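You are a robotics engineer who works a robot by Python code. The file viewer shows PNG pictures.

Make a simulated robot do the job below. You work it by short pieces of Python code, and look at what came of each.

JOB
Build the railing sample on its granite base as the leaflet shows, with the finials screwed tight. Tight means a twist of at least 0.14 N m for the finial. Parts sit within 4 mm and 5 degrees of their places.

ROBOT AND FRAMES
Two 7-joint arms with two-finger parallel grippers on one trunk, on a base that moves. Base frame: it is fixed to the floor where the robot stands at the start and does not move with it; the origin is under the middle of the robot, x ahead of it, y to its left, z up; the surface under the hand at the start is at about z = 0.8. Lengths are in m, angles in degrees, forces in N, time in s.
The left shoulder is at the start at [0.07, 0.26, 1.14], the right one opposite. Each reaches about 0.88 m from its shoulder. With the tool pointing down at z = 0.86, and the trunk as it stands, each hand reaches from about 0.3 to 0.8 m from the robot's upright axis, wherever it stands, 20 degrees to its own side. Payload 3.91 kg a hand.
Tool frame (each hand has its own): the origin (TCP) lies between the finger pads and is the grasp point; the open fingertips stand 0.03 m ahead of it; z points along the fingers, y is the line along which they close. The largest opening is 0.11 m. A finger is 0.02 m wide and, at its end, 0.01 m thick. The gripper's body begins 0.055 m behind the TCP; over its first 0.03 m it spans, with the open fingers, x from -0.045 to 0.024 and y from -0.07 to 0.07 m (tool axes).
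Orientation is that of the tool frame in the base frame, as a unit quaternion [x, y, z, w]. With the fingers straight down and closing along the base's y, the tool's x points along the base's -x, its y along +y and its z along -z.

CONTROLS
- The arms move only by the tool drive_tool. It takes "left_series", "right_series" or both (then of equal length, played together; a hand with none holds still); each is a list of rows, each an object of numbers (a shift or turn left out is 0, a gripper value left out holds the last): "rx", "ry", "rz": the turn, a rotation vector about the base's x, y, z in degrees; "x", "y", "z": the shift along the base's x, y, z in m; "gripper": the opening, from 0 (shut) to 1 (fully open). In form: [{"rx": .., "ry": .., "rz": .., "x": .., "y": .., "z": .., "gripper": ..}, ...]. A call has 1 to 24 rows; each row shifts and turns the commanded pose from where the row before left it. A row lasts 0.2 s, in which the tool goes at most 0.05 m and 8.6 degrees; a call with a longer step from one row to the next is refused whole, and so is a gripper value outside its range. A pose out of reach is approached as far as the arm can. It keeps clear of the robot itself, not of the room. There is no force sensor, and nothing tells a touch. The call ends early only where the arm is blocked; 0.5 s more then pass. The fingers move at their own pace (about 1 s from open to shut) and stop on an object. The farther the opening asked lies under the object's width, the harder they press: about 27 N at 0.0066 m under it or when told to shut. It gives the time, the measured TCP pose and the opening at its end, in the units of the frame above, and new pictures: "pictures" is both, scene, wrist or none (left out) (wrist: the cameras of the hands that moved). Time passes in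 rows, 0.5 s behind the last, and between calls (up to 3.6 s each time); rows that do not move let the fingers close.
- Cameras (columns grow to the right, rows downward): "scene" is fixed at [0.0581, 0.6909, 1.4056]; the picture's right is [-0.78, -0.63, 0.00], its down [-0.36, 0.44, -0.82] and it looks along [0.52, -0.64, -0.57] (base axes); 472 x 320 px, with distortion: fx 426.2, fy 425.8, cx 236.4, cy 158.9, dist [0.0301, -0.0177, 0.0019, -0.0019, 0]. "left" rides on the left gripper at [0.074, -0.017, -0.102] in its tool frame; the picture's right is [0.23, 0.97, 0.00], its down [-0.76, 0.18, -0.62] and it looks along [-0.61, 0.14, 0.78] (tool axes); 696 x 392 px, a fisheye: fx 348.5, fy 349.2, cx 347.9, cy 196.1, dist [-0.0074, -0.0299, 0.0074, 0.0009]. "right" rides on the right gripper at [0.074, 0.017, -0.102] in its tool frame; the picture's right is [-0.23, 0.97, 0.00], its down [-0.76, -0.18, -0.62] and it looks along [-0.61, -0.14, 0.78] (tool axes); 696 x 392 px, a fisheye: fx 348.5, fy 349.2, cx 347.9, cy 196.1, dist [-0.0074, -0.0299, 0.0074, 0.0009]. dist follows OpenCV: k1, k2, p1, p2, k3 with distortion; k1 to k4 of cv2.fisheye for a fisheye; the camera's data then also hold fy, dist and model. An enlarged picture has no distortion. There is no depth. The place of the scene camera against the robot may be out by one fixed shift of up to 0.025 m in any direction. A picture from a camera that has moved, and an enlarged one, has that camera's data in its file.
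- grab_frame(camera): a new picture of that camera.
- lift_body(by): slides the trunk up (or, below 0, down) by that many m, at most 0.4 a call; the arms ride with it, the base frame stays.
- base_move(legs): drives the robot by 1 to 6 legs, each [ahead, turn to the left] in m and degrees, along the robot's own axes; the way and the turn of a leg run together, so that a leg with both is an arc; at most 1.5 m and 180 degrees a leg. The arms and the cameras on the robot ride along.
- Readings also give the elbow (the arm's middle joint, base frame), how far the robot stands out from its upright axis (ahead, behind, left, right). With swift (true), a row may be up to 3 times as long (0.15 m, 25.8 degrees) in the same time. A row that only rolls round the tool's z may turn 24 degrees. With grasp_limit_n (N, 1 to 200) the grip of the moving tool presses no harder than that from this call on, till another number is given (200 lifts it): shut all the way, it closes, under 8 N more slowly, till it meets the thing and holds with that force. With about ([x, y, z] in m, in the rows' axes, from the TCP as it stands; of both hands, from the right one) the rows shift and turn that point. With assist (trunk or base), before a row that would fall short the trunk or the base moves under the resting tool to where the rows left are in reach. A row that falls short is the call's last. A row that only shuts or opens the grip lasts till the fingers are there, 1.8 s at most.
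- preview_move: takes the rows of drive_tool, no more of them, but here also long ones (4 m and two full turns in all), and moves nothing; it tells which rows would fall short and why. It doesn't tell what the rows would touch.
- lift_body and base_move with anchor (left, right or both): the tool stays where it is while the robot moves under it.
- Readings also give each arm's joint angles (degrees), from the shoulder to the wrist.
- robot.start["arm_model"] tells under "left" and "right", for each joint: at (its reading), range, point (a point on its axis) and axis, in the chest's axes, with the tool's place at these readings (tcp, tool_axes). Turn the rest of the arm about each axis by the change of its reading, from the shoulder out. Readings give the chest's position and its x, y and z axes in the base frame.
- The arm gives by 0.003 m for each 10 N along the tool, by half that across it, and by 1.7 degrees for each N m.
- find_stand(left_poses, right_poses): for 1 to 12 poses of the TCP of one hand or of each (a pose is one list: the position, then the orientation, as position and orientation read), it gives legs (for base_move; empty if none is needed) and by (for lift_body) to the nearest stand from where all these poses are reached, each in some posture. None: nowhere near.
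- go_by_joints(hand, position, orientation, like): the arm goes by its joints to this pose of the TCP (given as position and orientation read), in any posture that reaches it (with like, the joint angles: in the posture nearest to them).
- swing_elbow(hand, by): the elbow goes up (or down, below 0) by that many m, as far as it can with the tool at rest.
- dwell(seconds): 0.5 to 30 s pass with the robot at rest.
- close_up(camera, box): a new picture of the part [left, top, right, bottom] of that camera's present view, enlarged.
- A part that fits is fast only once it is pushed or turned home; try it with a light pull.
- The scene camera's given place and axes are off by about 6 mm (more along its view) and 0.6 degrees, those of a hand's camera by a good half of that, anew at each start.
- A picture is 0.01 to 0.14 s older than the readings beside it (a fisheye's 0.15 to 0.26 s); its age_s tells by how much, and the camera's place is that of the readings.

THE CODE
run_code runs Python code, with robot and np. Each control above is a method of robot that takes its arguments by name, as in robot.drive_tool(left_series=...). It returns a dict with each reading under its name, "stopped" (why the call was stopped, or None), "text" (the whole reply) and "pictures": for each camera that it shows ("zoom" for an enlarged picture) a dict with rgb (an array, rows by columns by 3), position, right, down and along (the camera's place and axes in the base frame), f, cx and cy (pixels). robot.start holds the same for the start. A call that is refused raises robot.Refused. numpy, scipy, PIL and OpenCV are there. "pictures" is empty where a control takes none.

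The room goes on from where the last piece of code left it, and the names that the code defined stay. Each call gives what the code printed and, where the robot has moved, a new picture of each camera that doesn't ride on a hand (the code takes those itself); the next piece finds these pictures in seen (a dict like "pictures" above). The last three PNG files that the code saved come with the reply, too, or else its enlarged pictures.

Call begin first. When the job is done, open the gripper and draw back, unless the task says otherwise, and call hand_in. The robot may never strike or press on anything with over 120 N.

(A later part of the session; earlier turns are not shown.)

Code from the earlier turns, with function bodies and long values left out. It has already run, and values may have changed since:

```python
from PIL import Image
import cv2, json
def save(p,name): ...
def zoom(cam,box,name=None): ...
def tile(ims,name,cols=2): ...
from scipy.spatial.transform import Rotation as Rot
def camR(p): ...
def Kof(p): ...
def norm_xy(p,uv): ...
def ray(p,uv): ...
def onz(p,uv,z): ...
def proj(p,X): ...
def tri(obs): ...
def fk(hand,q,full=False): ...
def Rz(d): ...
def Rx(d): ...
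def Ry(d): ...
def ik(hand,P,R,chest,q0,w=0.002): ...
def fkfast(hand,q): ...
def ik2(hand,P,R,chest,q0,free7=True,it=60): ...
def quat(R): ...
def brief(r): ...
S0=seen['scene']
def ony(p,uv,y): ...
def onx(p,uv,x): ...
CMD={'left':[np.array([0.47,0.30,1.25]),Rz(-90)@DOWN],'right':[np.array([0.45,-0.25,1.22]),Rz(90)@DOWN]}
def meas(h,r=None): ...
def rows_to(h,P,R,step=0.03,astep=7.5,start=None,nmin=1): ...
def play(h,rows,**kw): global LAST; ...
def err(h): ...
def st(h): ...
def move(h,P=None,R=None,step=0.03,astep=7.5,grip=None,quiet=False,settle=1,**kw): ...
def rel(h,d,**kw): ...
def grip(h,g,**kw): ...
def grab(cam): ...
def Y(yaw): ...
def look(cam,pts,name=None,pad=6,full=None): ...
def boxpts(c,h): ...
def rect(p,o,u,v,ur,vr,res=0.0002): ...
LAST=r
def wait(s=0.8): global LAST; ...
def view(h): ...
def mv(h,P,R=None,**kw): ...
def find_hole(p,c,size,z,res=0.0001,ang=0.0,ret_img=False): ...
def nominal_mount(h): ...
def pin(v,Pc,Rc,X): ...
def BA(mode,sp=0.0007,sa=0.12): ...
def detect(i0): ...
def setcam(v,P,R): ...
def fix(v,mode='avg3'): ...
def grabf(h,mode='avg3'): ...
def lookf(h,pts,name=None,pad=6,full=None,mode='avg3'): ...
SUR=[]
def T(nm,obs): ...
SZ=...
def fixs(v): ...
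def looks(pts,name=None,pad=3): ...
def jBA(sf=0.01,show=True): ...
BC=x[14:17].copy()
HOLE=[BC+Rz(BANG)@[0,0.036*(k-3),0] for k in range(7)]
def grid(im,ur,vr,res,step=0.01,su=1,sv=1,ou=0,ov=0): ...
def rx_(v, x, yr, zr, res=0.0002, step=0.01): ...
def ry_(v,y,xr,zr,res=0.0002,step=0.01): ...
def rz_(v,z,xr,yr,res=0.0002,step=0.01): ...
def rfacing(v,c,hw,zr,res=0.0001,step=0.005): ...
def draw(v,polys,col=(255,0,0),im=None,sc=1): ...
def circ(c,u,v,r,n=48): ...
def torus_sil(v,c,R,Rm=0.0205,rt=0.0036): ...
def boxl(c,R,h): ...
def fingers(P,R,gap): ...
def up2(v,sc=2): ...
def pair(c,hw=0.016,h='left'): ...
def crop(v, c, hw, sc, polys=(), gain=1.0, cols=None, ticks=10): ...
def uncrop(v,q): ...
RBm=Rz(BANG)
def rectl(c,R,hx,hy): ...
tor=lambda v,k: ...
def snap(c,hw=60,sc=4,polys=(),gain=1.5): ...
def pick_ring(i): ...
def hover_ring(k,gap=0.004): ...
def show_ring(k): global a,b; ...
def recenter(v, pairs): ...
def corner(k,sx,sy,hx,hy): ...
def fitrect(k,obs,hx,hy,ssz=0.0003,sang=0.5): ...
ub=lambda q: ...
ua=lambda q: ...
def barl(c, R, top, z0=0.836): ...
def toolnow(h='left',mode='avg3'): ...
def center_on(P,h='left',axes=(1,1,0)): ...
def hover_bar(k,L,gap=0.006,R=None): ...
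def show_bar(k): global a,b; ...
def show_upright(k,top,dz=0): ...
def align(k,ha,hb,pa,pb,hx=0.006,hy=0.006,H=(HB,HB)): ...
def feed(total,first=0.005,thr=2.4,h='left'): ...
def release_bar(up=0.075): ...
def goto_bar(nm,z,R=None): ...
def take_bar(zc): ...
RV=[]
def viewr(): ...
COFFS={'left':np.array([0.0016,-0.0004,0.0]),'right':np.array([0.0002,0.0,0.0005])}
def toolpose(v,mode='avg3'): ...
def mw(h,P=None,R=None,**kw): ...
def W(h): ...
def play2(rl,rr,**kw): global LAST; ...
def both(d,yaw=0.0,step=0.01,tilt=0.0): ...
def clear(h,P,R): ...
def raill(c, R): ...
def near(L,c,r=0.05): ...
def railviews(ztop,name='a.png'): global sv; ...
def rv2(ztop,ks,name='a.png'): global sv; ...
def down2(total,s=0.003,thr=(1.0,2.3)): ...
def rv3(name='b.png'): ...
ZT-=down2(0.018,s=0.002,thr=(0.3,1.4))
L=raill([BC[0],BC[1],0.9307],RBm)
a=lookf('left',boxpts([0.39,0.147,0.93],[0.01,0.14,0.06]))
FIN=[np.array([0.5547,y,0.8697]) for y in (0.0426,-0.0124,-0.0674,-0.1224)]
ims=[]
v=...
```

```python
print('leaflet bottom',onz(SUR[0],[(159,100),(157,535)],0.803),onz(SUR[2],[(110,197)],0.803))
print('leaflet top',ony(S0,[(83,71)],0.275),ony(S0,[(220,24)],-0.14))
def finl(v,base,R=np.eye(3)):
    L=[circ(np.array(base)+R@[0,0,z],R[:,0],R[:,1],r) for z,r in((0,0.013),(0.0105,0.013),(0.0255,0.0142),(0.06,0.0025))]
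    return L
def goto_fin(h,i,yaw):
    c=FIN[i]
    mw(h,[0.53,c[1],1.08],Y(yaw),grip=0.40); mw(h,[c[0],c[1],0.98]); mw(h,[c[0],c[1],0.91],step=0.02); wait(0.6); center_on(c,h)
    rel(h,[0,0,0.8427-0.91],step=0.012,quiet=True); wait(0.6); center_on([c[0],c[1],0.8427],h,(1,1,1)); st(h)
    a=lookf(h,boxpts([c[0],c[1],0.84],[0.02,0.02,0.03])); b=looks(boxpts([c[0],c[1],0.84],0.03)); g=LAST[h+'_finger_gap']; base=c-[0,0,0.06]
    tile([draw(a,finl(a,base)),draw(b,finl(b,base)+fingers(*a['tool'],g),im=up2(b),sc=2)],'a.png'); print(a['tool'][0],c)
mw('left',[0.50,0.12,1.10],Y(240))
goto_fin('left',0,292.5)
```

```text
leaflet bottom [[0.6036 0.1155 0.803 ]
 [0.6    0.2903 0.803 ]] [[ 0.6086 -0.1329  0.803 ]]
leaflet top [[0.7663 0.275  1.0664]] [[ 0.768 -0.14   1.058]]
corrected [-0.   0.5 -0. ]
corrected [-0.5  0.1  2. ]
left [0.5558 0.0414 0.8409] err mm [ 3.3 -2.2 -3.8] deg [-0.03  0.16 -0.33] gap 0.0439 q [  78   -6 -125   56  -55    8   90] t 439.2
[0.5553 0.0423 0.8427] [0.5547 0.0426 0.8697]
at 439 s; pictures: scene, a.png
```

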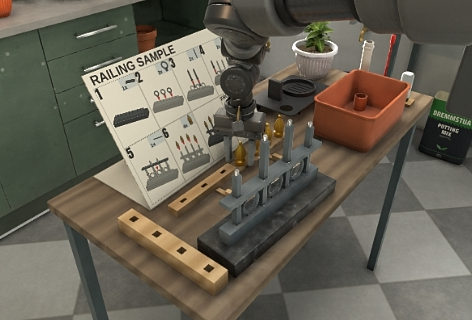

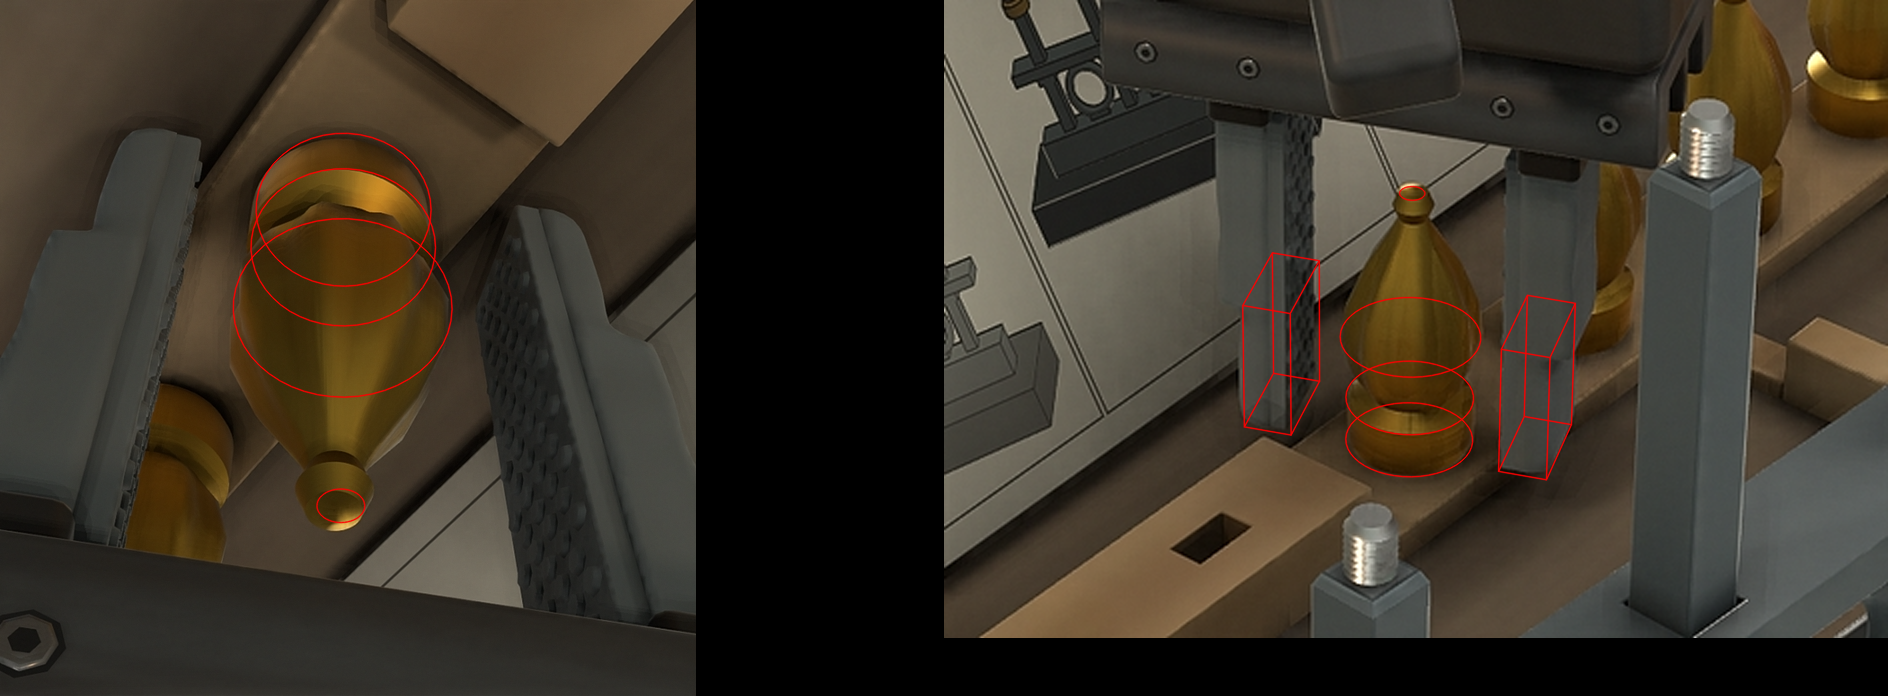

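```python
def trel(h,dx=0,dy=0,dz=0,**kw):
    kw.setdefault('quiet',True); return rel(h,CMD[h][1]@np.array([dx,dy,0])+[0,0,dz],**kw)
trel('left',0,-0.0008)
grip('left',0.28); grip('left',0.0,grasp_limit_n=15); wait(0.8); st('left')
rel('left',[0,0,0.03],step=0.005); wait(0.8)
c=FIN[0]+[0,0,0.03]
a=lookf('left',boxpts([c[0],c[1],0.87],[0.02,0.02,0.03])); b=looks(boxpts([c[0],c[1],0.85],0.03)); base=c-[0,0,0.06]
tile([draw(a,finl(a,base)),draw(b,finl(b,base),im=up2(b),sc=2)],'a.png'); print(a['tool'][0],c)
```

```text
left [0.5552 0.0418 0.843 ] err mm [ 3.4 -1.5 -1.7] deg [-0.03  0.16 -0.33] gap 0.0306 q [  78   -6 -125   56  -55    7   90] t 440.4
left [0.5549 0.0413 0.843 ] err mm [ 3.1 -2.  -1.7] deg [-0.03  0.16 -0.23] gap 0.0263 q [  78   -6 -125   56  -55    7   90] t 441.2
left [0.5548 0.0412 0.843 ] err mm [ 3.  -2.1 -1.7] deg [-0.03  0.16 -0.33] gap 0.0263 q [  78   -6 -125   56  -55    7   90] t 442.0
left [0.5556 0.0416 0.8718] err mm [ 3.8 -1.7 -2.9] deg [-0.03  0.16 -0.23] gap 0.0263 q [  81   -4 -122   61  -58    6   92] t 443.6
[0.5546 0.0414 0.8725] [0.5547 0.0426 0.8997]
at 444 s; pictures: scene, a.png
```

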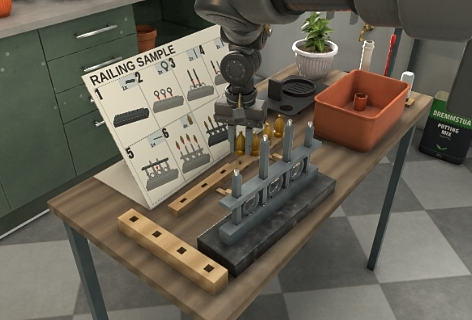

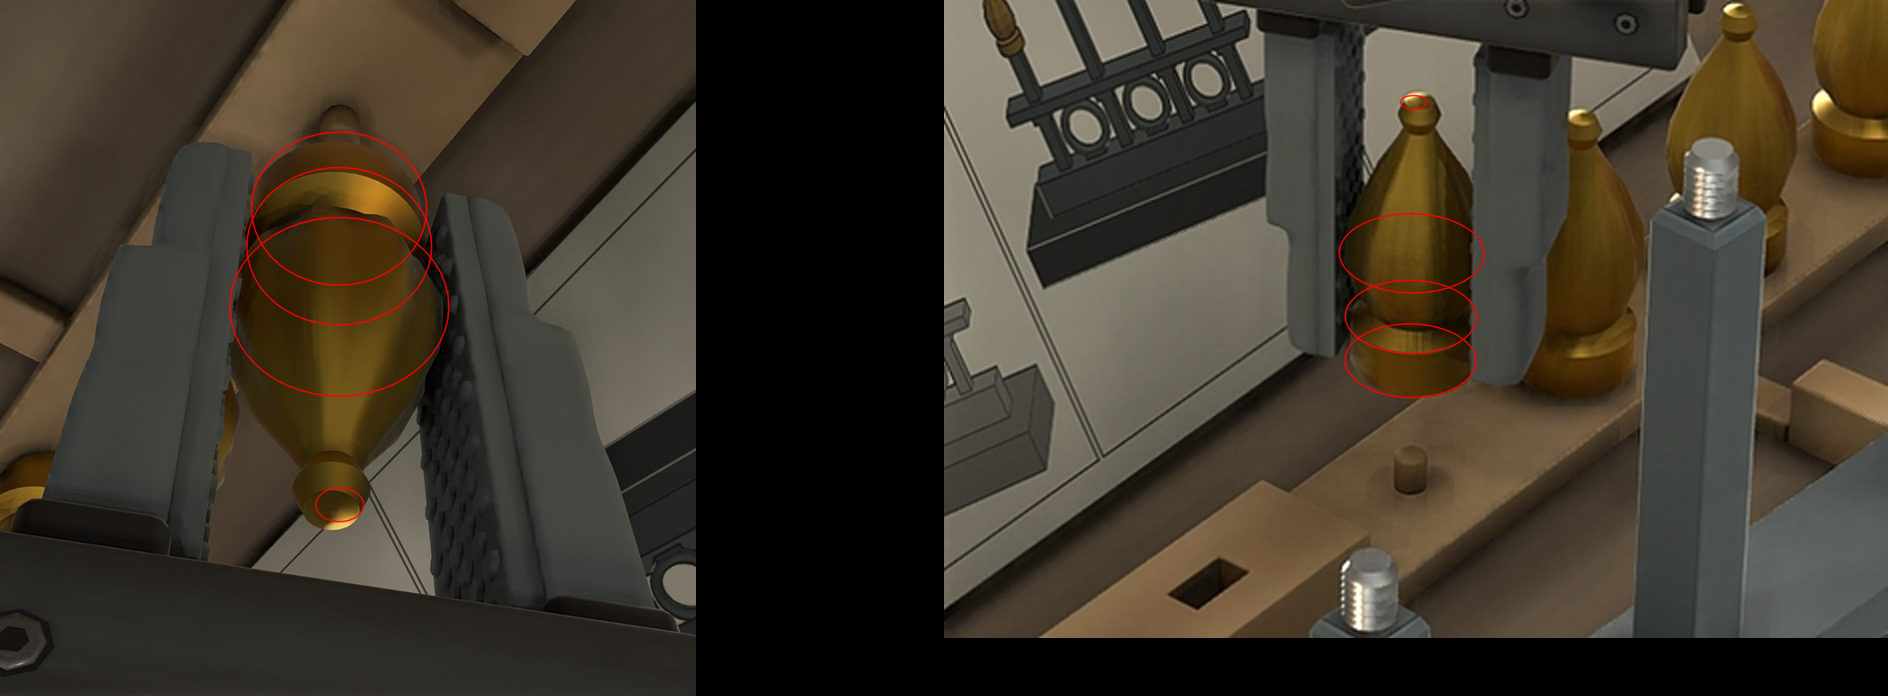

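```python
STOP={0:0.9855,2:1.0205,4:1.0205,6:0.9855}
def studl(k,c=None):
    c=np.array([HOLE[k][0],HOLE[k][1],STOP[k]]) if c is None else c
    return [circ(c,np.array([1,0,0]),[0,1,0],0.003),circ(c-[0,0,0.008],np.array([1,0,0]),[0,1,0],0.004)]
def show_fin(h,k,name='a.png'):
    global a,b
    T,R=toolnow(h); zb=T[2]-0.033; c=np.array([HOLE[k][0],HOLE[k][1],zb])
    a=lookf(h,boxpts(c+[0,0,0.01],[0.015,0.015,0.03])); b=looks(boxpts(c+[0,0,0.02],0.02))
    L=finl(a,c)+studl(k)
    tile([draw(a,L),crop(b,c+[0,0,0.022],116,3,L,1.2)],name); print('tool',T,'hole',HOLE[k])
mw('left',[0.54,0.045,1.10]); mw('left',[0.46,0.2,1.10],Y(315)); mw('left',[HOLE[6][0],HOLE[6][1],1.10],Y(337.5))
mw('left',[HOLE[6][0],HOLE[6][1],1.045],step=0.012); wait(0.8); center_on(HOLE[6]); st('left'); show_fin('left',6)
```

```text
corrected [-0.8  1.2 -0. ]
left [0.3959 0.2545 1.043 ] err mm [ 2.7 -1.9 -2. ] deg [-0.11  0.02  0.01] gap 0.0263 q [ 104   38 -118  132  -69   -5  158] t 452.9
tool [0.3955 0.255  1.0436] hole [0.3956 0.2548 0.8667]
at 453 s; pictures: scene, a.png
```

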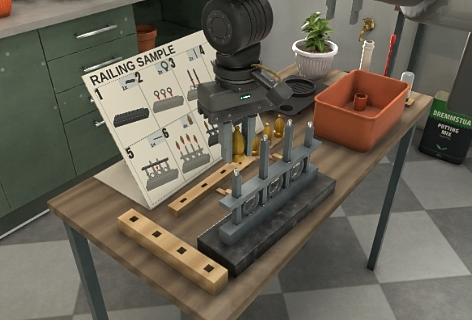

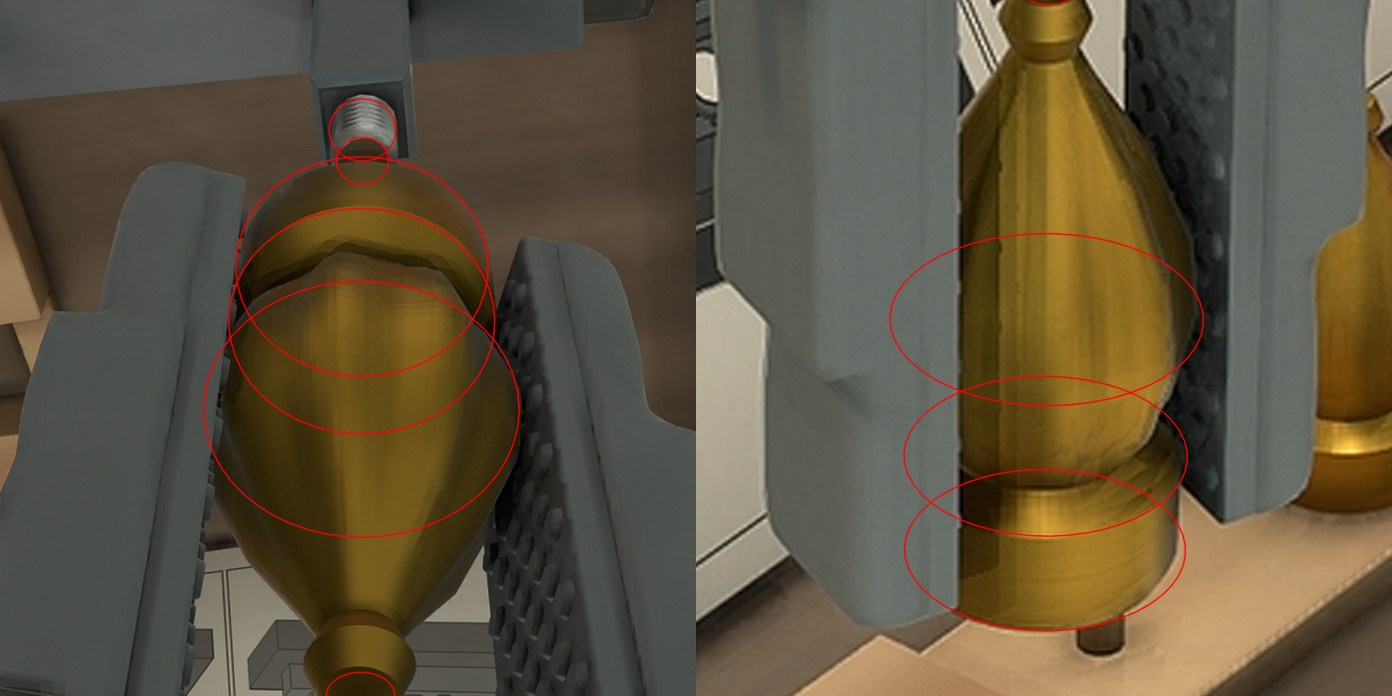

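```python
def hz(k,hw=48,sc=5,zc=None):
    c=np.array([HOLE[k][0],HOLE[k][1],STOP[k]-0.004 if zc is None else zc]); b=looks(boxpts(c,0.02))
    base=np.array([HOLE[k][0],HOLE[k][1],STOP[k]-0.008])
    return crop(b,c,hw,sc,[circ(base,np.array([1,0,0]),[0,1,0],0.013)],1.3)
rel('left',[-0.0005,0,-0.022],step=0.005,quiet=True); wait(0.6); st('left')
ims=[hz(6)]
for i in range(5):
    rel('left',[0,0,-0.002],step=0.001,quiet=True); wait(0.5); st('left'); ims.append(hz(6))
    if err('left')[0][2]>1.2: break
tile(ims,'a.png',cols=3)
```

```text
left [0.3978 0.2544 1.0208] err mm [ 5.1 -2.  -2.2] deg [-0.11  0.02  0.01] gap 0.0263 q [ 101   37 -119  130  -67   -8  157] t 454.8
left [0.3949 0.2544 1.019 ] err mm [ 2.2 -2.  -2. ] deg [-0.13 -0.09 -0.1 ] gap 0.0263 q [ 101   37 -119  130  -67   -8  157] t 456.0
left [0.3952 0.2543 1.0176] err mm [ 2.5 -2.1 -1.4] deg [-0.13 -0.09 -0.1 ] gap 0.0263 q [ 100   37 -120  130  -67   -8  156] t 457.3
left [0.3958 0.2566 1.016 ] err mm [ 3.1  0.2 -1. ] deg [-0.13 -0.09 -0.1 ] gap 0.0263 q [ 100   37 -120  130  -67   -8  156] t 458.5
left [0.3959 0.2546 1.0166] err mm [ 3.2 -1.8  1.6] deg [-0.04 -0.22  0.01] gap 0.0263 q [ 100   37 -120  130  -67   -9  156] t 459.7
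at 460 s; pictures: scene, a.png
```

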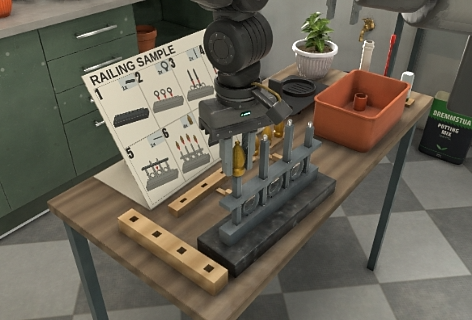

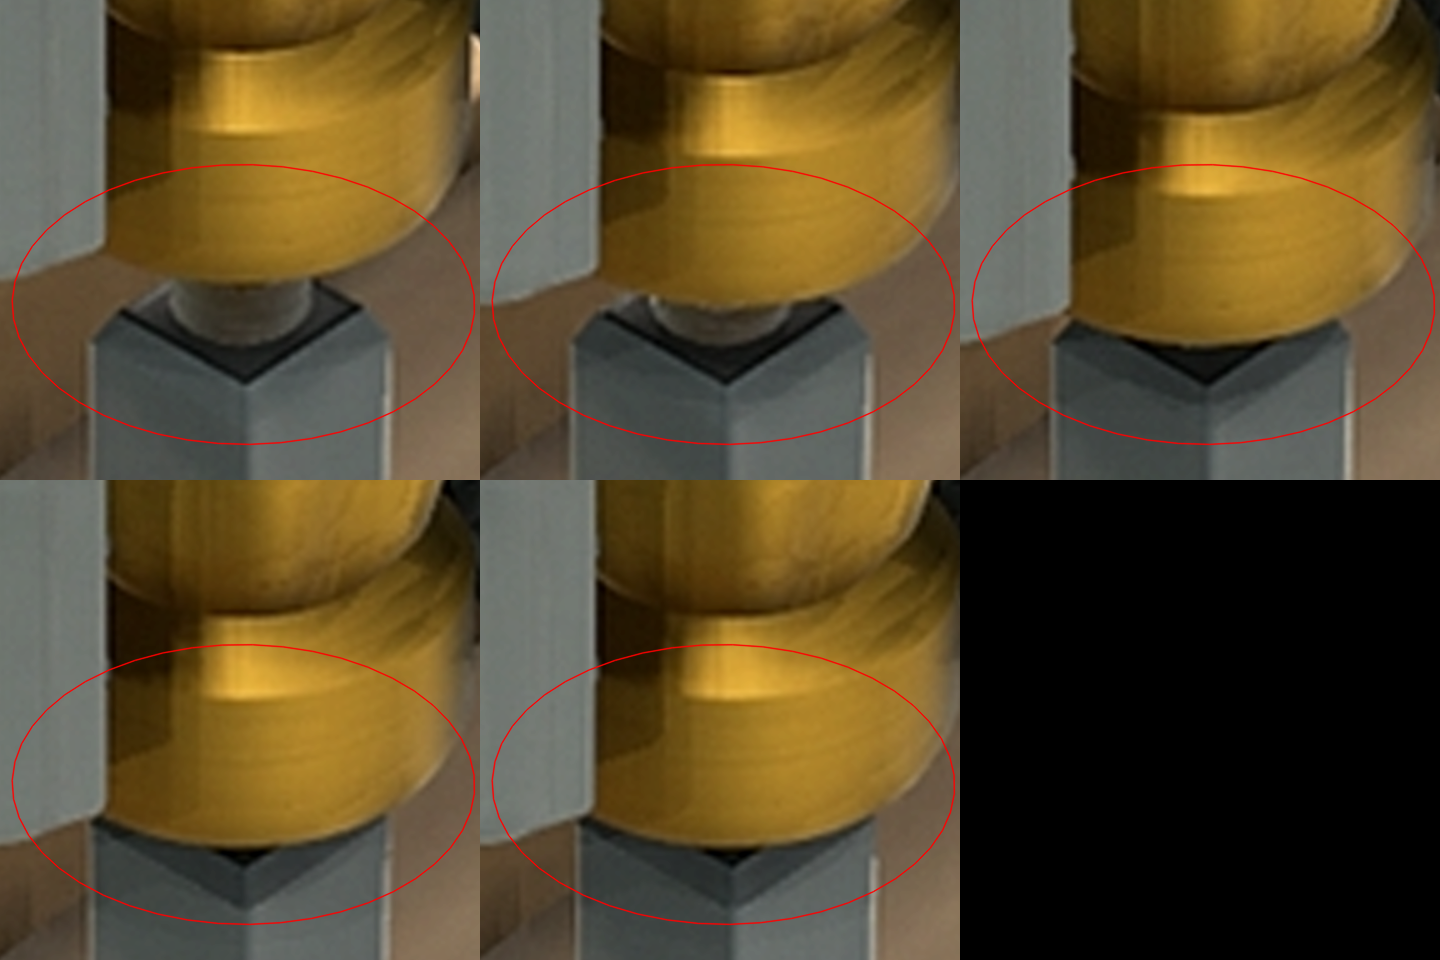

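```python
def roll(h,deg,dz=0.0,rate=15,**kw):
    n=int(np.ceil(abs(deg)/rate)); return play(h,[dict(rz=deg/n,z=dz/n) for _ in range(n)],**kw)
def fz(h,name=None):
    T,R=CMD[h][0]+COFFS[h],CMD[h][1]
    return lookf(h,[T+R@np.array(p) for p in boxpts([0,0,0.003],[0.014,0.014,0.028])],name)
rel('left',[0,0,0.001],quiet=True); wait(0.5)
ims=[hz(6)]; ws=[fz('left')['rgb']]
for i in range(3):
    roll('left',-105,-0.0003); wait(0.6); st('left'); ims.append(hz(6)); ws.append(fz('left')['rgb'])
tile(ims,'a.png',cols=4); tile([cv2.resize(w,(480,480)) for w in ws],'b.png',cols=4)
```

```text
left [0.3961 0.2545 1.0163] err mm [ 3.4 -1.9  0.6] deg [ 0.2  -0.15 -0.29] gap 0.0263 q [ 102   37 -120  130  -66   -8   52] t 463.2
left [0.396  0.2544 1.015 ] err mm [ 3.3 -2.  -0.4] deg [-0.05 -0.36 -0.73] gap 0.0263 q [ 102   37 -121  131  -66   -8  -53] t 465.6
left [0.3964 0.2549 1.0146] err mm [ 3.7 -1.5 -0.5] deg [-0.09 -0.13 -0.01] gap 0.0263 q [ 102   37 -122  130  -65   -8 -158] t 468.1
at 468 s; pictures: scene, a.png, b.png
```

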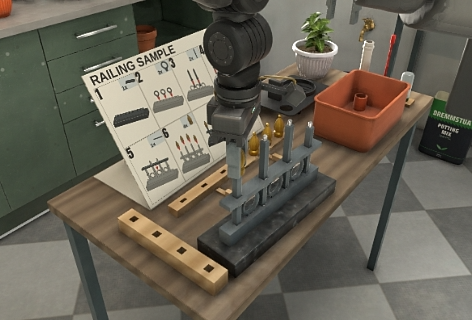

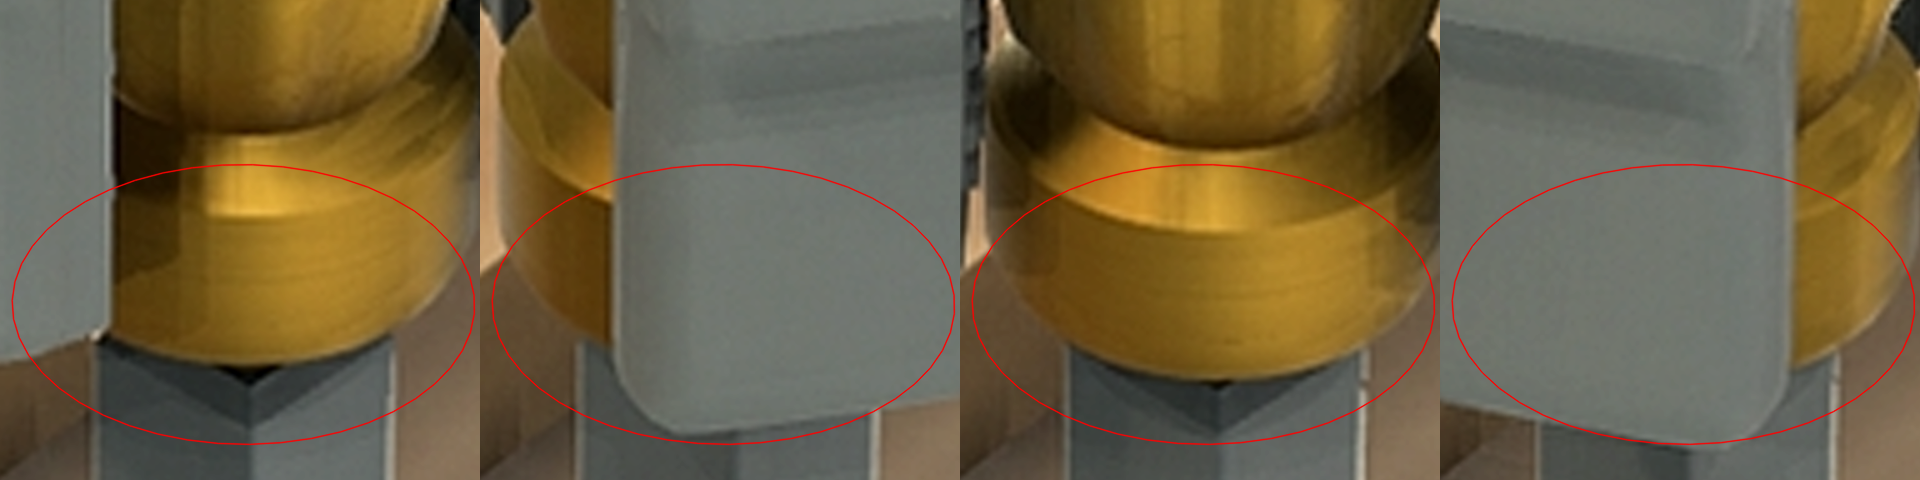

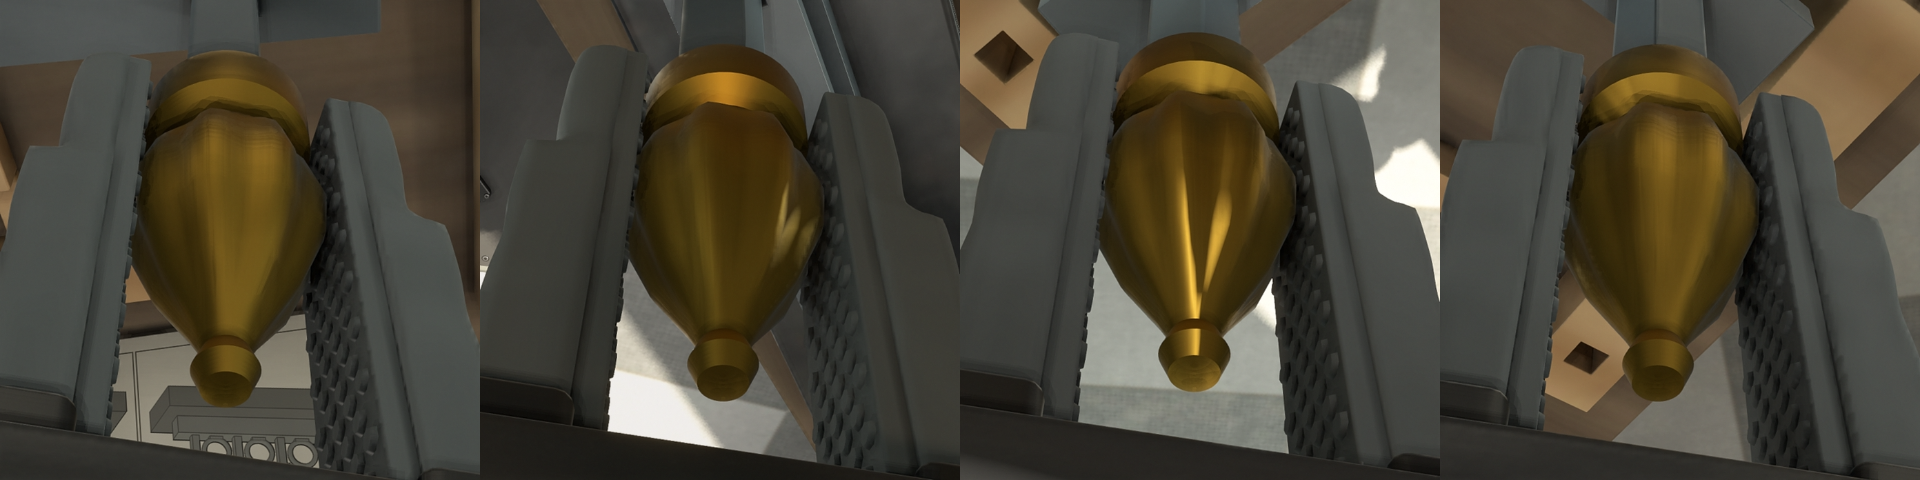

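```python
FB={}
def fz(h):
    if h not in FB:
        p=grabf(h); T,R=p['tool']; uv=proj(p,[T+R@np.array(q) for q in boxpts([0,0,0.012],[0.012,0.014,0.022])])
        FB[h]=[int(uv[:,0].min()),int(uv[:,1].min()),int(uv[:,0].max()),int(uv[:,1].max())]
    z=zoom(h,FB[h]); z['cam']=h; z['tcp']=meas(h); z['cmd']=[CMD[h][0].copy(),CMD[h][1].copy()]; return fix(z)
rel('left',[0,0,0.0005],quiet=True); grip('left',0.38); wait(0.5)
roll('left',315,rate=21); wait(0.8); st('left')
i0=hz(6); show_fin('left',6,'b.png')
Image.fromarray(i0).save('a.png')
```

```text
left [0.3958 0.2543 1.0145] err mm [ 3.1 -2.1 -1.1] deg [-0.09 -0.13 -0.01] gap 0.0422 q [ 102   37 -122  130  -65   -8 -158] t 469.1
left [0.3944 0.2551 1.0135] err mm [ 1.7 -1.3 -2.1] deg [ 0.09 -0.13 -0.34] gap 0.0422 q [ 100   38 -119  130  -68   -8  156] t 473.9
tool [0.3946 0.2554 1.0147] hole [0.3956 0.2548 0.8667]
at 474 s; pictures: scene, b.png, a.png
```

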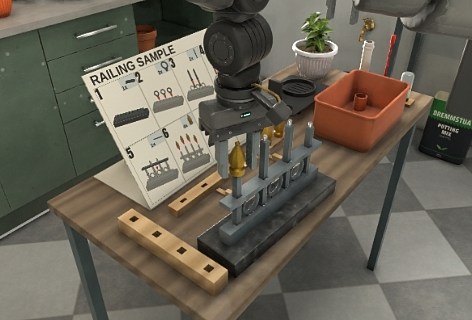

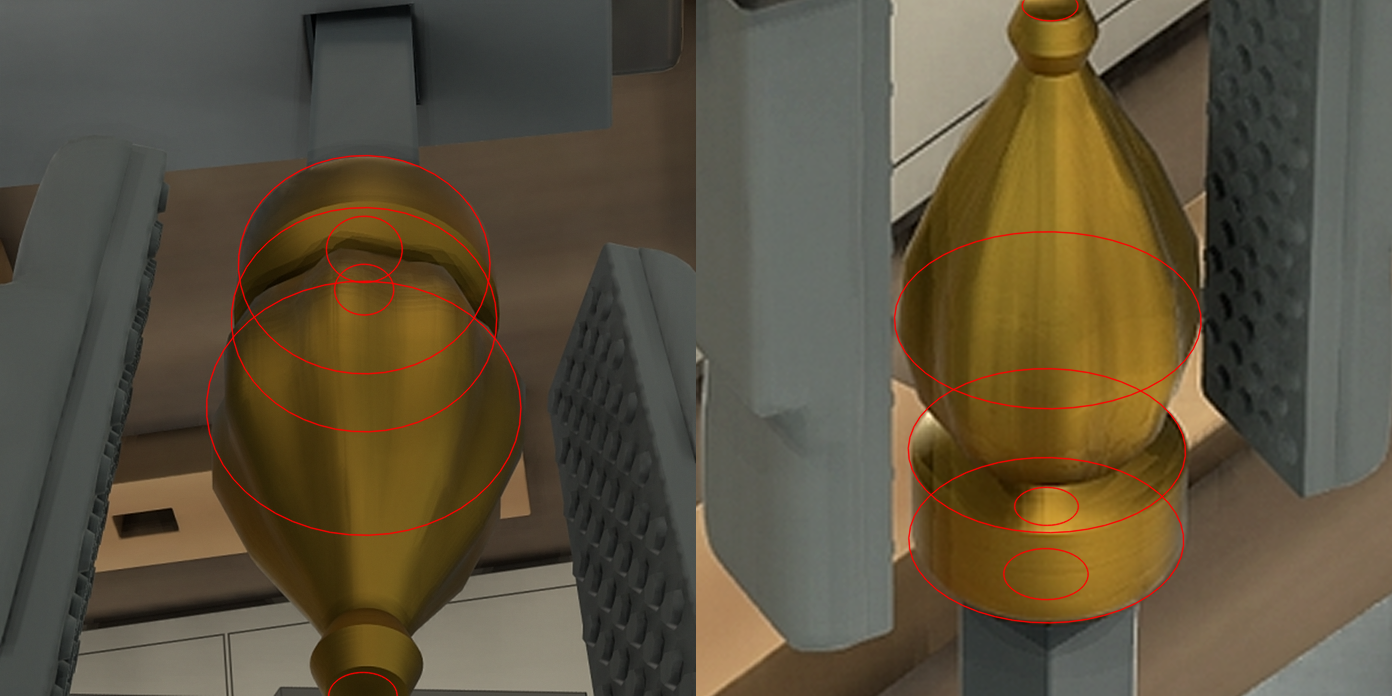

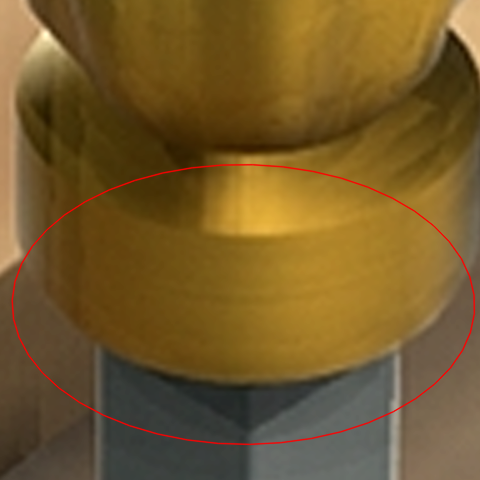

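```python
def stroke(h,deg=315,chunk=45,lim=15,verbose=False,stop_lag=0.55):
    play(h,[{'gripper':0.28}]); play(h,[{'gripper':0.0}],grasp_limit_n=lim); wait(0.5)
    g0=LAST[h+'_finger_gap']; rel(h,[0,0,-0.0005],quiet=True,settle=0); done=0; log=[]; hit=False
    while done<deg-1e-6:
        s=min(chunk,deg-done); roll(h,-s,-0.00125*s/360); wait(0.5); done+=s
        e,an=err(h); g=LAST[h+'_finger_gap']; log.append((int(done),round(float(an[2]),2),round(g*1000,1)))
        if an[2]>stop_lag or abs(g-g0)>0.0005: hit=True; break
    print(h,'gap0',g0,log,'z',LAST[h+'_position'][2],'HIT' if hit else ''); return done,hit
def rewind(h,deg):
    rel(h,[0,0,0.0005],quiet=True,settle=0); play(h,[{'gripper':0.38}]); wait(0.5); roll(h,deg,rate=21); wait(0.7)
ims=[i0]
rel('left',[0.0005,-0.0002,0],quiet=True)
for n in range(2):
    d,hit=stroke('left')
    if hit: break
    rewind('left',d); ims.append(hz(6))
tile(ims,'a.png',cols=3)
```

```text
left gap0 0.0263 [(45, -0.07, 26.3), (90, -0.34, 26.3), (135, -0.24, 26.3), (180, -0.34, 26.3), (225, -0.48, 26.3), (270, -0.25, 26.3), (315, -0.35, 26.3)] z 1.014 
left gap0 0.0259 [(45, -0.07, 25.9), (90, 0.07, 25.9), (135, -0.13, 25.9), (180, -0.1, 25.9), (225, 0.09, 25.9), (270, -0.25, 26.0), (315, -0.01, 26.0)] z 1.0103
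at 513 s; pictures: scene, a.png
```

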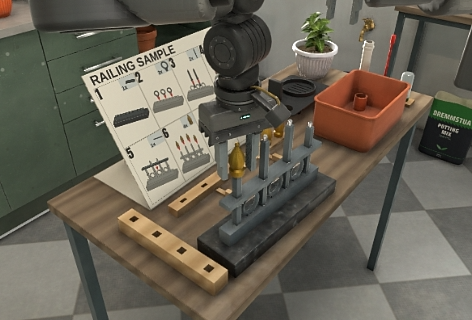

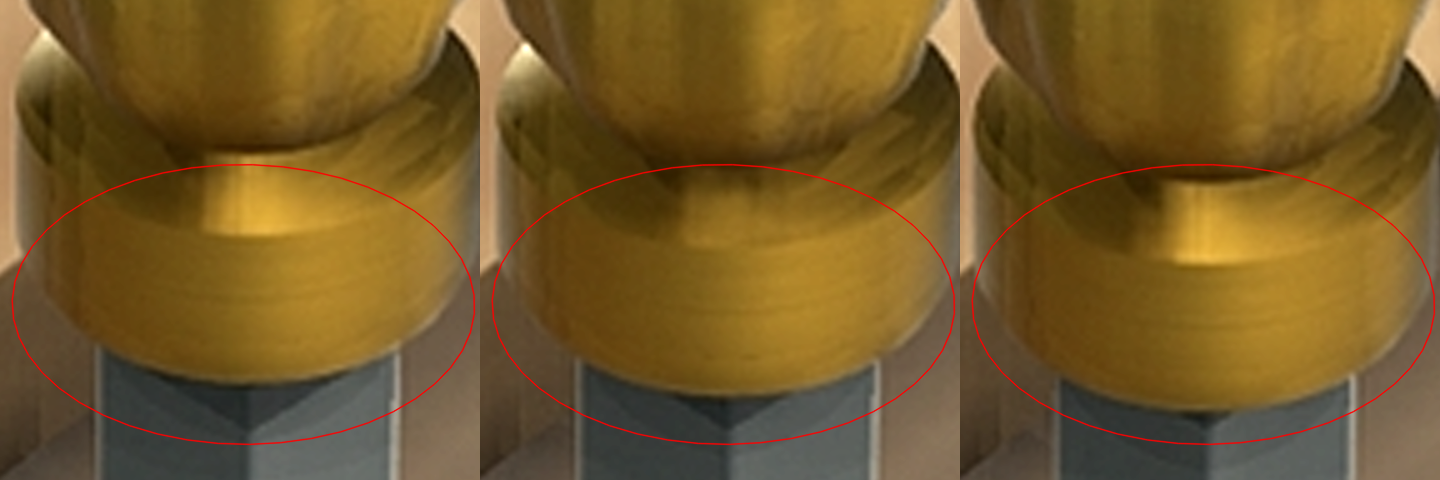

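```python
ims=[ims[-1]]
for n in range(3):
    d,hit=stroke('left',chunk=22.5 if n==0 else 15)
    if hit: break
    rewind('left',d); ims.append(hz(6))
ims.append(hz(6)); tile(ims,'a.png',cols=4)
w1=fz('left'); save(w1,'b.png'); st('left'); print(d,hit)
```

```text
left gap0 0.0263 [(22, -0.28, 26.3), (45, -0.48, 26.3), (67, -0.4, 26.3), (90, -0.09, 26.3), (112, 0.03, 26.3), (135, -0.01, 26.3), (157, -0.0, 26.3), (180, 0.01, 26.3), (202, -0.28, 26.3), (225, -0.33, 26.3), (247, -0.16, 26.3), (270, -0.09, 26.3), (292, -0.08, 26.3), (315, 0.1, 26.3)] z 1.0084 
left gap0 0.026 [(15, -0.06, 26.0), (30, 0.04, 26.0), (45, -0.07, 26.0), (60, -0.12, 26.0), (75, -0.37, 26.0), (90, -0.09, 26.0), (105, -0.29, 26.0), (120, -0.16, 26.0), (135, -0.35, 26.0), (150, -0.28, 26.0), (165, -0.18, 26.0), (180, -0.1, 25.7), (195, 0.05, 25.9), (210, 0.19, 26.5)] z 1.0095 HIT
left [0.3962 0.2545 1.0095] err mm [ 3.  -1.7 -1.6] deg [ 0.26 -0.25  0.19] gap 0.0265 q [  90   37 -118  124  -66  -16  -59] t 561.8
210 True
at 562 s; pictures: scene, a.png, b.png
```

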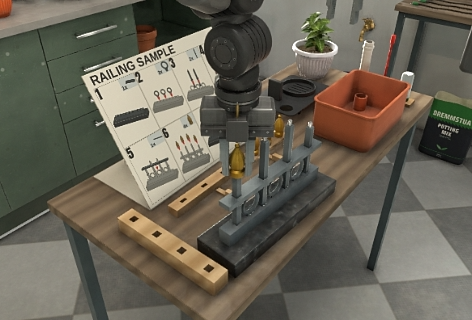

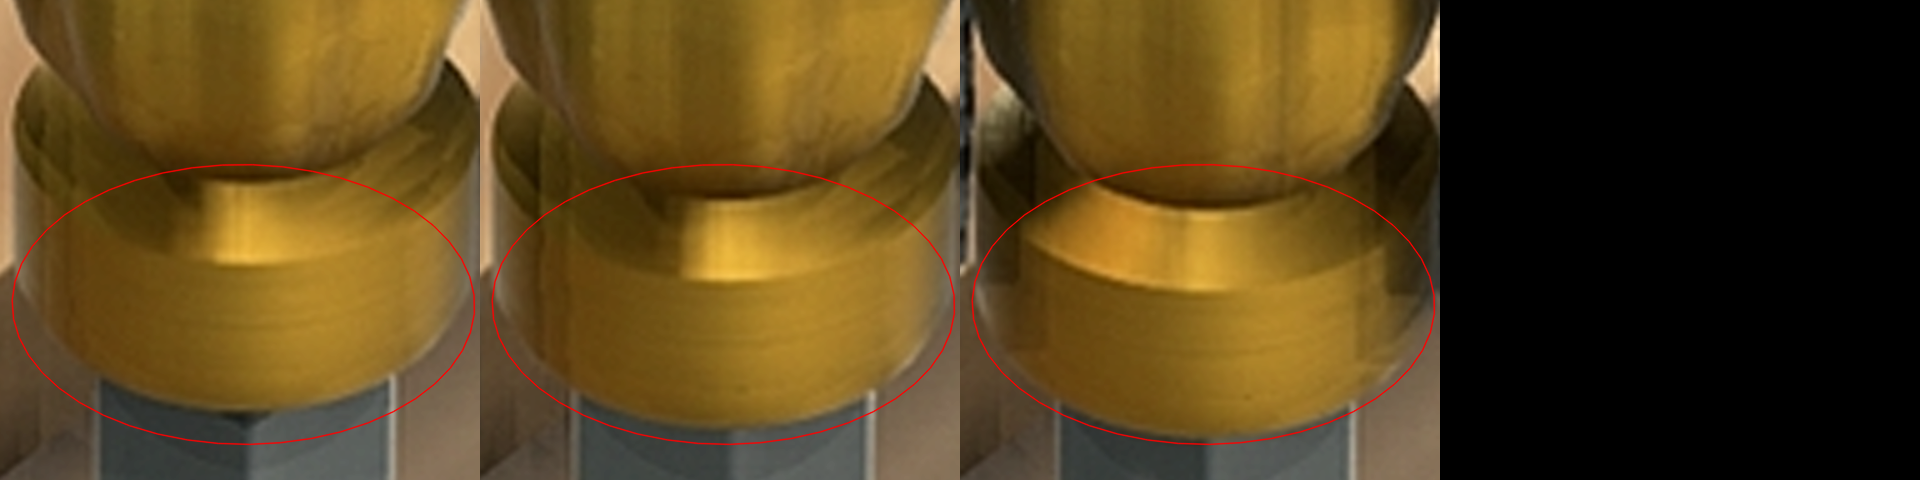

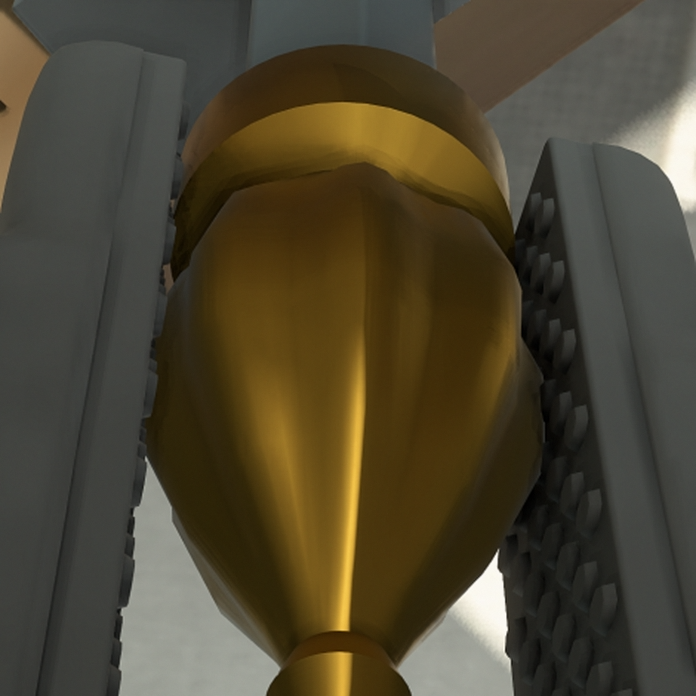

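```python
def camrot(p0,p1,guess_deg=0.0,dbg=None):
    # turn of the camera about the vertical from p0 to p1, from far background features
    g0=cv2.cvtColor(p0['rgb'],cv2.COLOR_RGB2GRAY); g1=cv2.cvtColor(p1['rgb'],cv2.COLOR_RGB2GRAY)
    pts=cv2.goodFeaturesToTrack(cv2.GaussianBlur(g0,(0,0),1),900,0.004,6).reshape(-1,2)
    r0=ray(p0,pts); o=p0['position']
    rt=r0@p0['tool'][1]
    hit=o+r0*((0.8-o[2])/np.minimum(r0[:,2:3],-1e-3))
    ontable=(hit[:,0]>0.27)&(hit[:,0]<0.95)&(hit[:,1]>-0.45)&(hit[:,1]<0.44)
    rad=np.hypot(pts[:,0]-348,pts[:,1]-196)
    own=(pts[:,1]>95)&(pts[:,0]>190)&(pts[:,0]<500)|(pts[:,1]>205)&(pts[:,0]>50)&(pts[:,0]<645)
    k=~ontable&~own&(rad<365); pts=pts[k]; r0=r0[k]
    g=proj(p0,o+r0@Rz(-guess_deg).T).astype(np.float32)
    q,stt,_=cv2.calcOpticalFlowPyrLK(g0,g1,pts.reshape(-1,1,2),g.reshape(-1,1,2).copy(),winSize=(15,15),maxLevel=1,flags=cv2.OPTFLOW_USE_INITIAL_FLOW,criteria=(3,50,0.001))
    k=stt.ravel()>0; q=q.reshape(-1,2)[k]; r0=r0[k]; pts=pts[k]; r1=ray(p0,q)
    w=np.ones(len(q)); R=Rot.from_euler('z',guess_deg,degrees=True)
    for it in range(12):
        res=np.linalg.norm(R.apply(r1)-r0,axis=1)*348; s=max(0.15,3*0.6**it); w=1/(1+(res/s)**2)**2
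        R,_=Rot.align_vectors(r0,r1,w)
    if dbg:
        im=p0['rgb'].copy()
        for p,ww in zip(pts,w): cv2.circle(im,tuple(int(t) for t in p),2,(0,255,0) if ww>0.2 else (255,0,0),-1)
        Image.fromarray(im).save(dbg)
    return R.as_rotvec(degrees=True),int((res<0.3).sum())
pA=grabf('left'); pA2=grabf('left'); print('repeat',camrot(pA,pA2))
play('left',[{'gripper':0.34}]); wait(1.0); st('left')
pB=grabf('left'); rv,n=camrot(pA,pB,dbg='a.png'); print('spring back',rv,n,'torque',-rv[2]/1.7)
save(fz('left'),'b.png')
```

```text
repeat (array([-0.0183, -0.0251,  0.0159]), 49)
left [0.396  0.2555 1.0094] err mm [ 2.8 -0.7 -1.7] deg [ 0.15 -0.2  -0.37] gap 0.0372 q [  90   37 -118  124  -66  -16  -59] t 563.6
spring back [-0.0508 -0.0989 -0.4773] 59 torque 0.28078923634539965
at 564 s; pictures: scene, a.png, b.png
```

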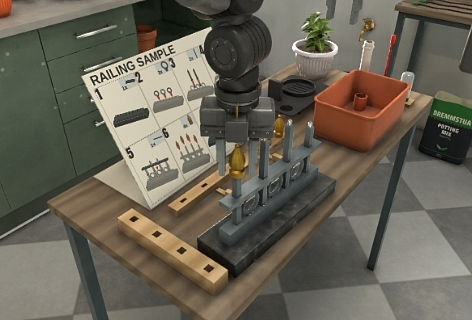

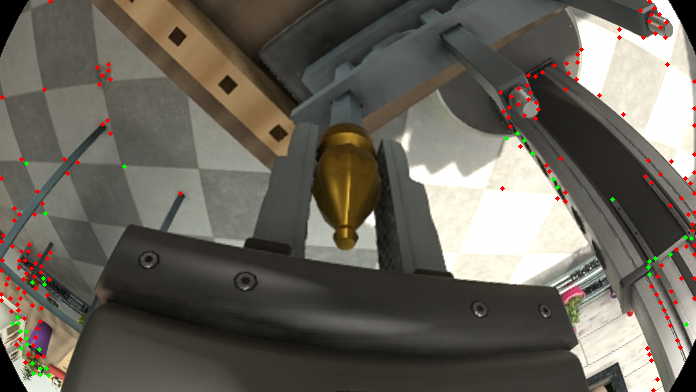

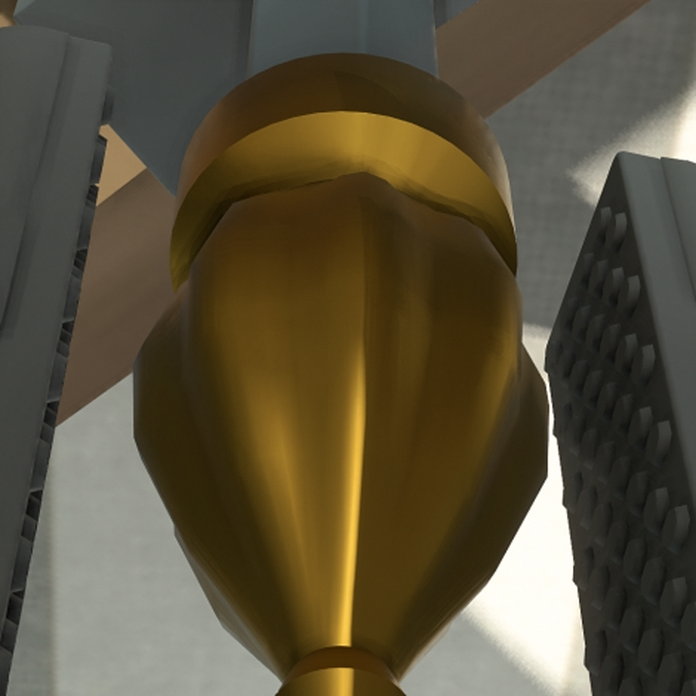

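```python
TORQ={6:0.28}
grip('left',0.40); rel('left',[0,0,0.12],step=0.015,quiet=True); mw('left',[0.47,0.40,1.20],Y(180))
mw('right',[0.50,-0.14,1.12],Y(170)); mw('right',[0.52,-0.13,1.10],Y(247.5))
goto_fin('right',3,247.5)
```

```text
left [0.3962 0.2555 1.0093] err mm [ 3.  -0.7 -1.8] deg [ 0.15 -0.2  -0.37] gap 0.0445 q [  90   37 -118  124  -66  -16  -59] t 564.2
corrected [ 1.7  0.  -0. ]
corrected [-0.3  0.3 -0.3]
right [ 0.5535 -0.1225  0.8428] err mm [-2.5 -0.4  0.9] deg [-0.06  0.1   0.07] gap 0.0437 q [  80    5 -128   67  -50    5  -90] t 582.6
[ 0.5549 -0.1226  0.8429] [ 0.5547 -0.1224  0.8697]
at 583 s; pictures: scene, a.png
```

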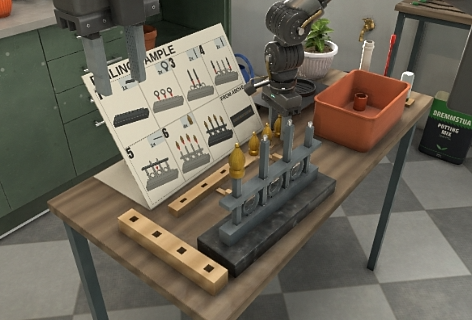

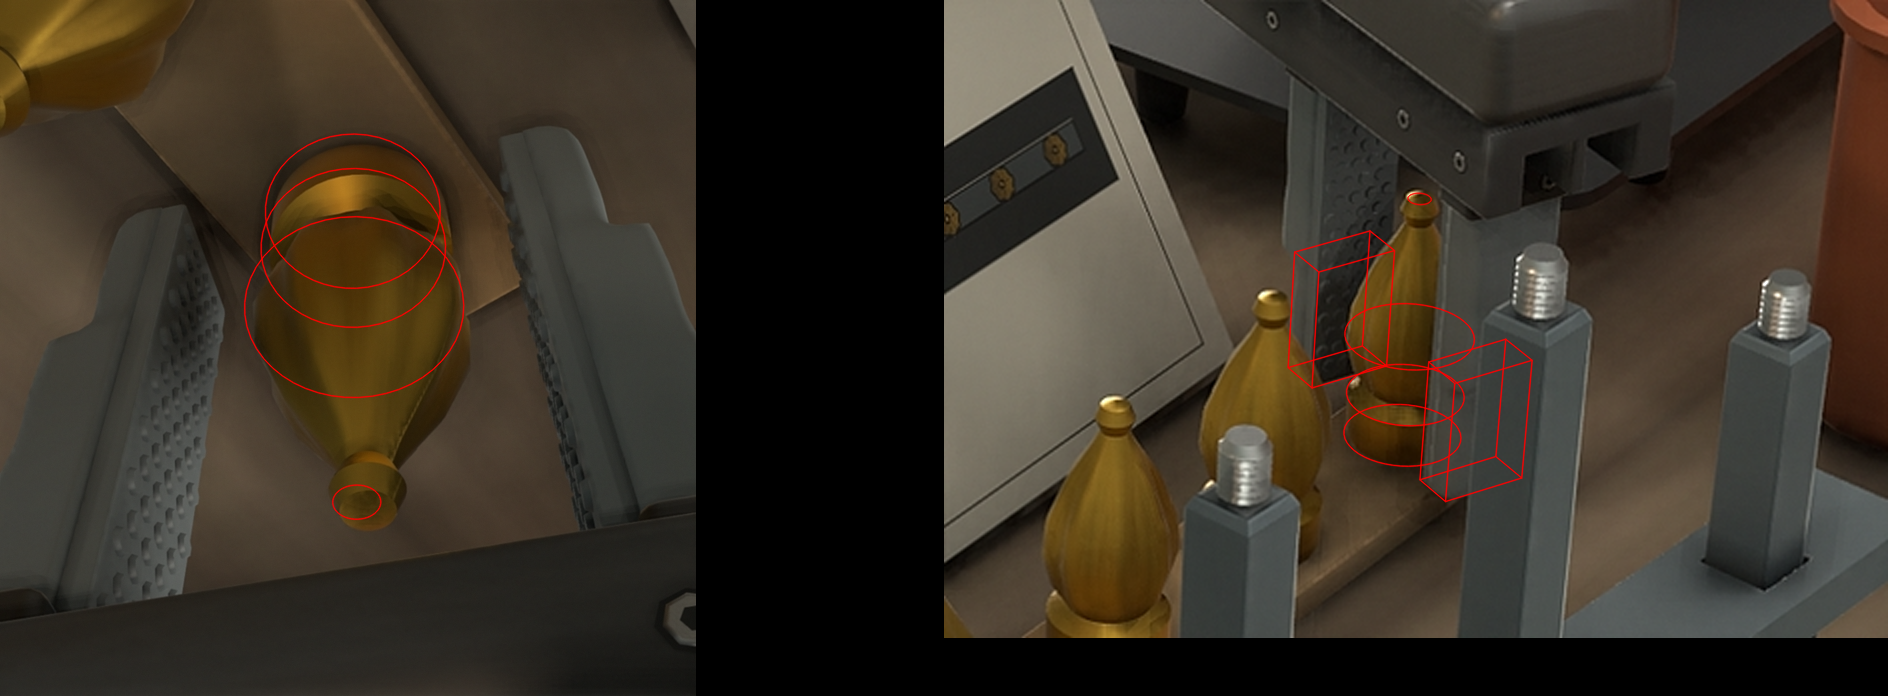

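```python
def take_fin(h):
    grip(h,0.28); grip(h,0.0,grasp_limit_n=15); wait(0.8)
    rel(h,[0,0,0.03],step=0.005); mw(h,[W(h)[0],W(h)[1],0.98]); mw(h,[0.53,W(h)[1],1.10])
trel('right',-0.0009,0.0006); take_fin('right')
mw('right',[0.45,-0.03,1.10],Y(310)); mw('right',[HOLE[0][0],HOLE[0][1],1.10],Y(360))
mw('right',[HOLE[0][0],HOLE[0][1],1.045],step=0.012); wait(0.8); center_on(HOLE[0],'right'); st('right'); show_fin('right',0)
```

```text
right [ 0.5547 -0.1226  0.8417] err mm [-1.5  0.5 -0.2] deg [-0.06  0.1   0.07] gap 0.0307 q [  80    5 -128   67  -50    5  -90] t 583.7
right [ 0.5547 -0.1234  0.8431] err mm [-1.5 -0.3  1.2] deg [-0.22  0.13  0.07] gap 0.0263 q [  80    5 -128   67  -50    5  -91] t 584.7
right [ 0.5544 -0.1226  0.8737] err mm [-1.8  0.5  1.8] deg [-0.06  0.1   0.07] gap 0.0263 q [  83    6 -126   72  -53    4  -89] t 587.1
corrected [ 0.6  0.3 -0. ]
right [0.3816 0.0396 1.0452] err mm [-0.3 -0.   0.7] deg [-0.11  0.11 -0.23] gap 0.0263 q [ 108  -12 -117  109  -56    7 -151] t 597.2
tool [0.3808 0.0387 1.0449] hole [0.3815 0.0393 0.8667]
at 597 s; pictures: scene, a.png
```

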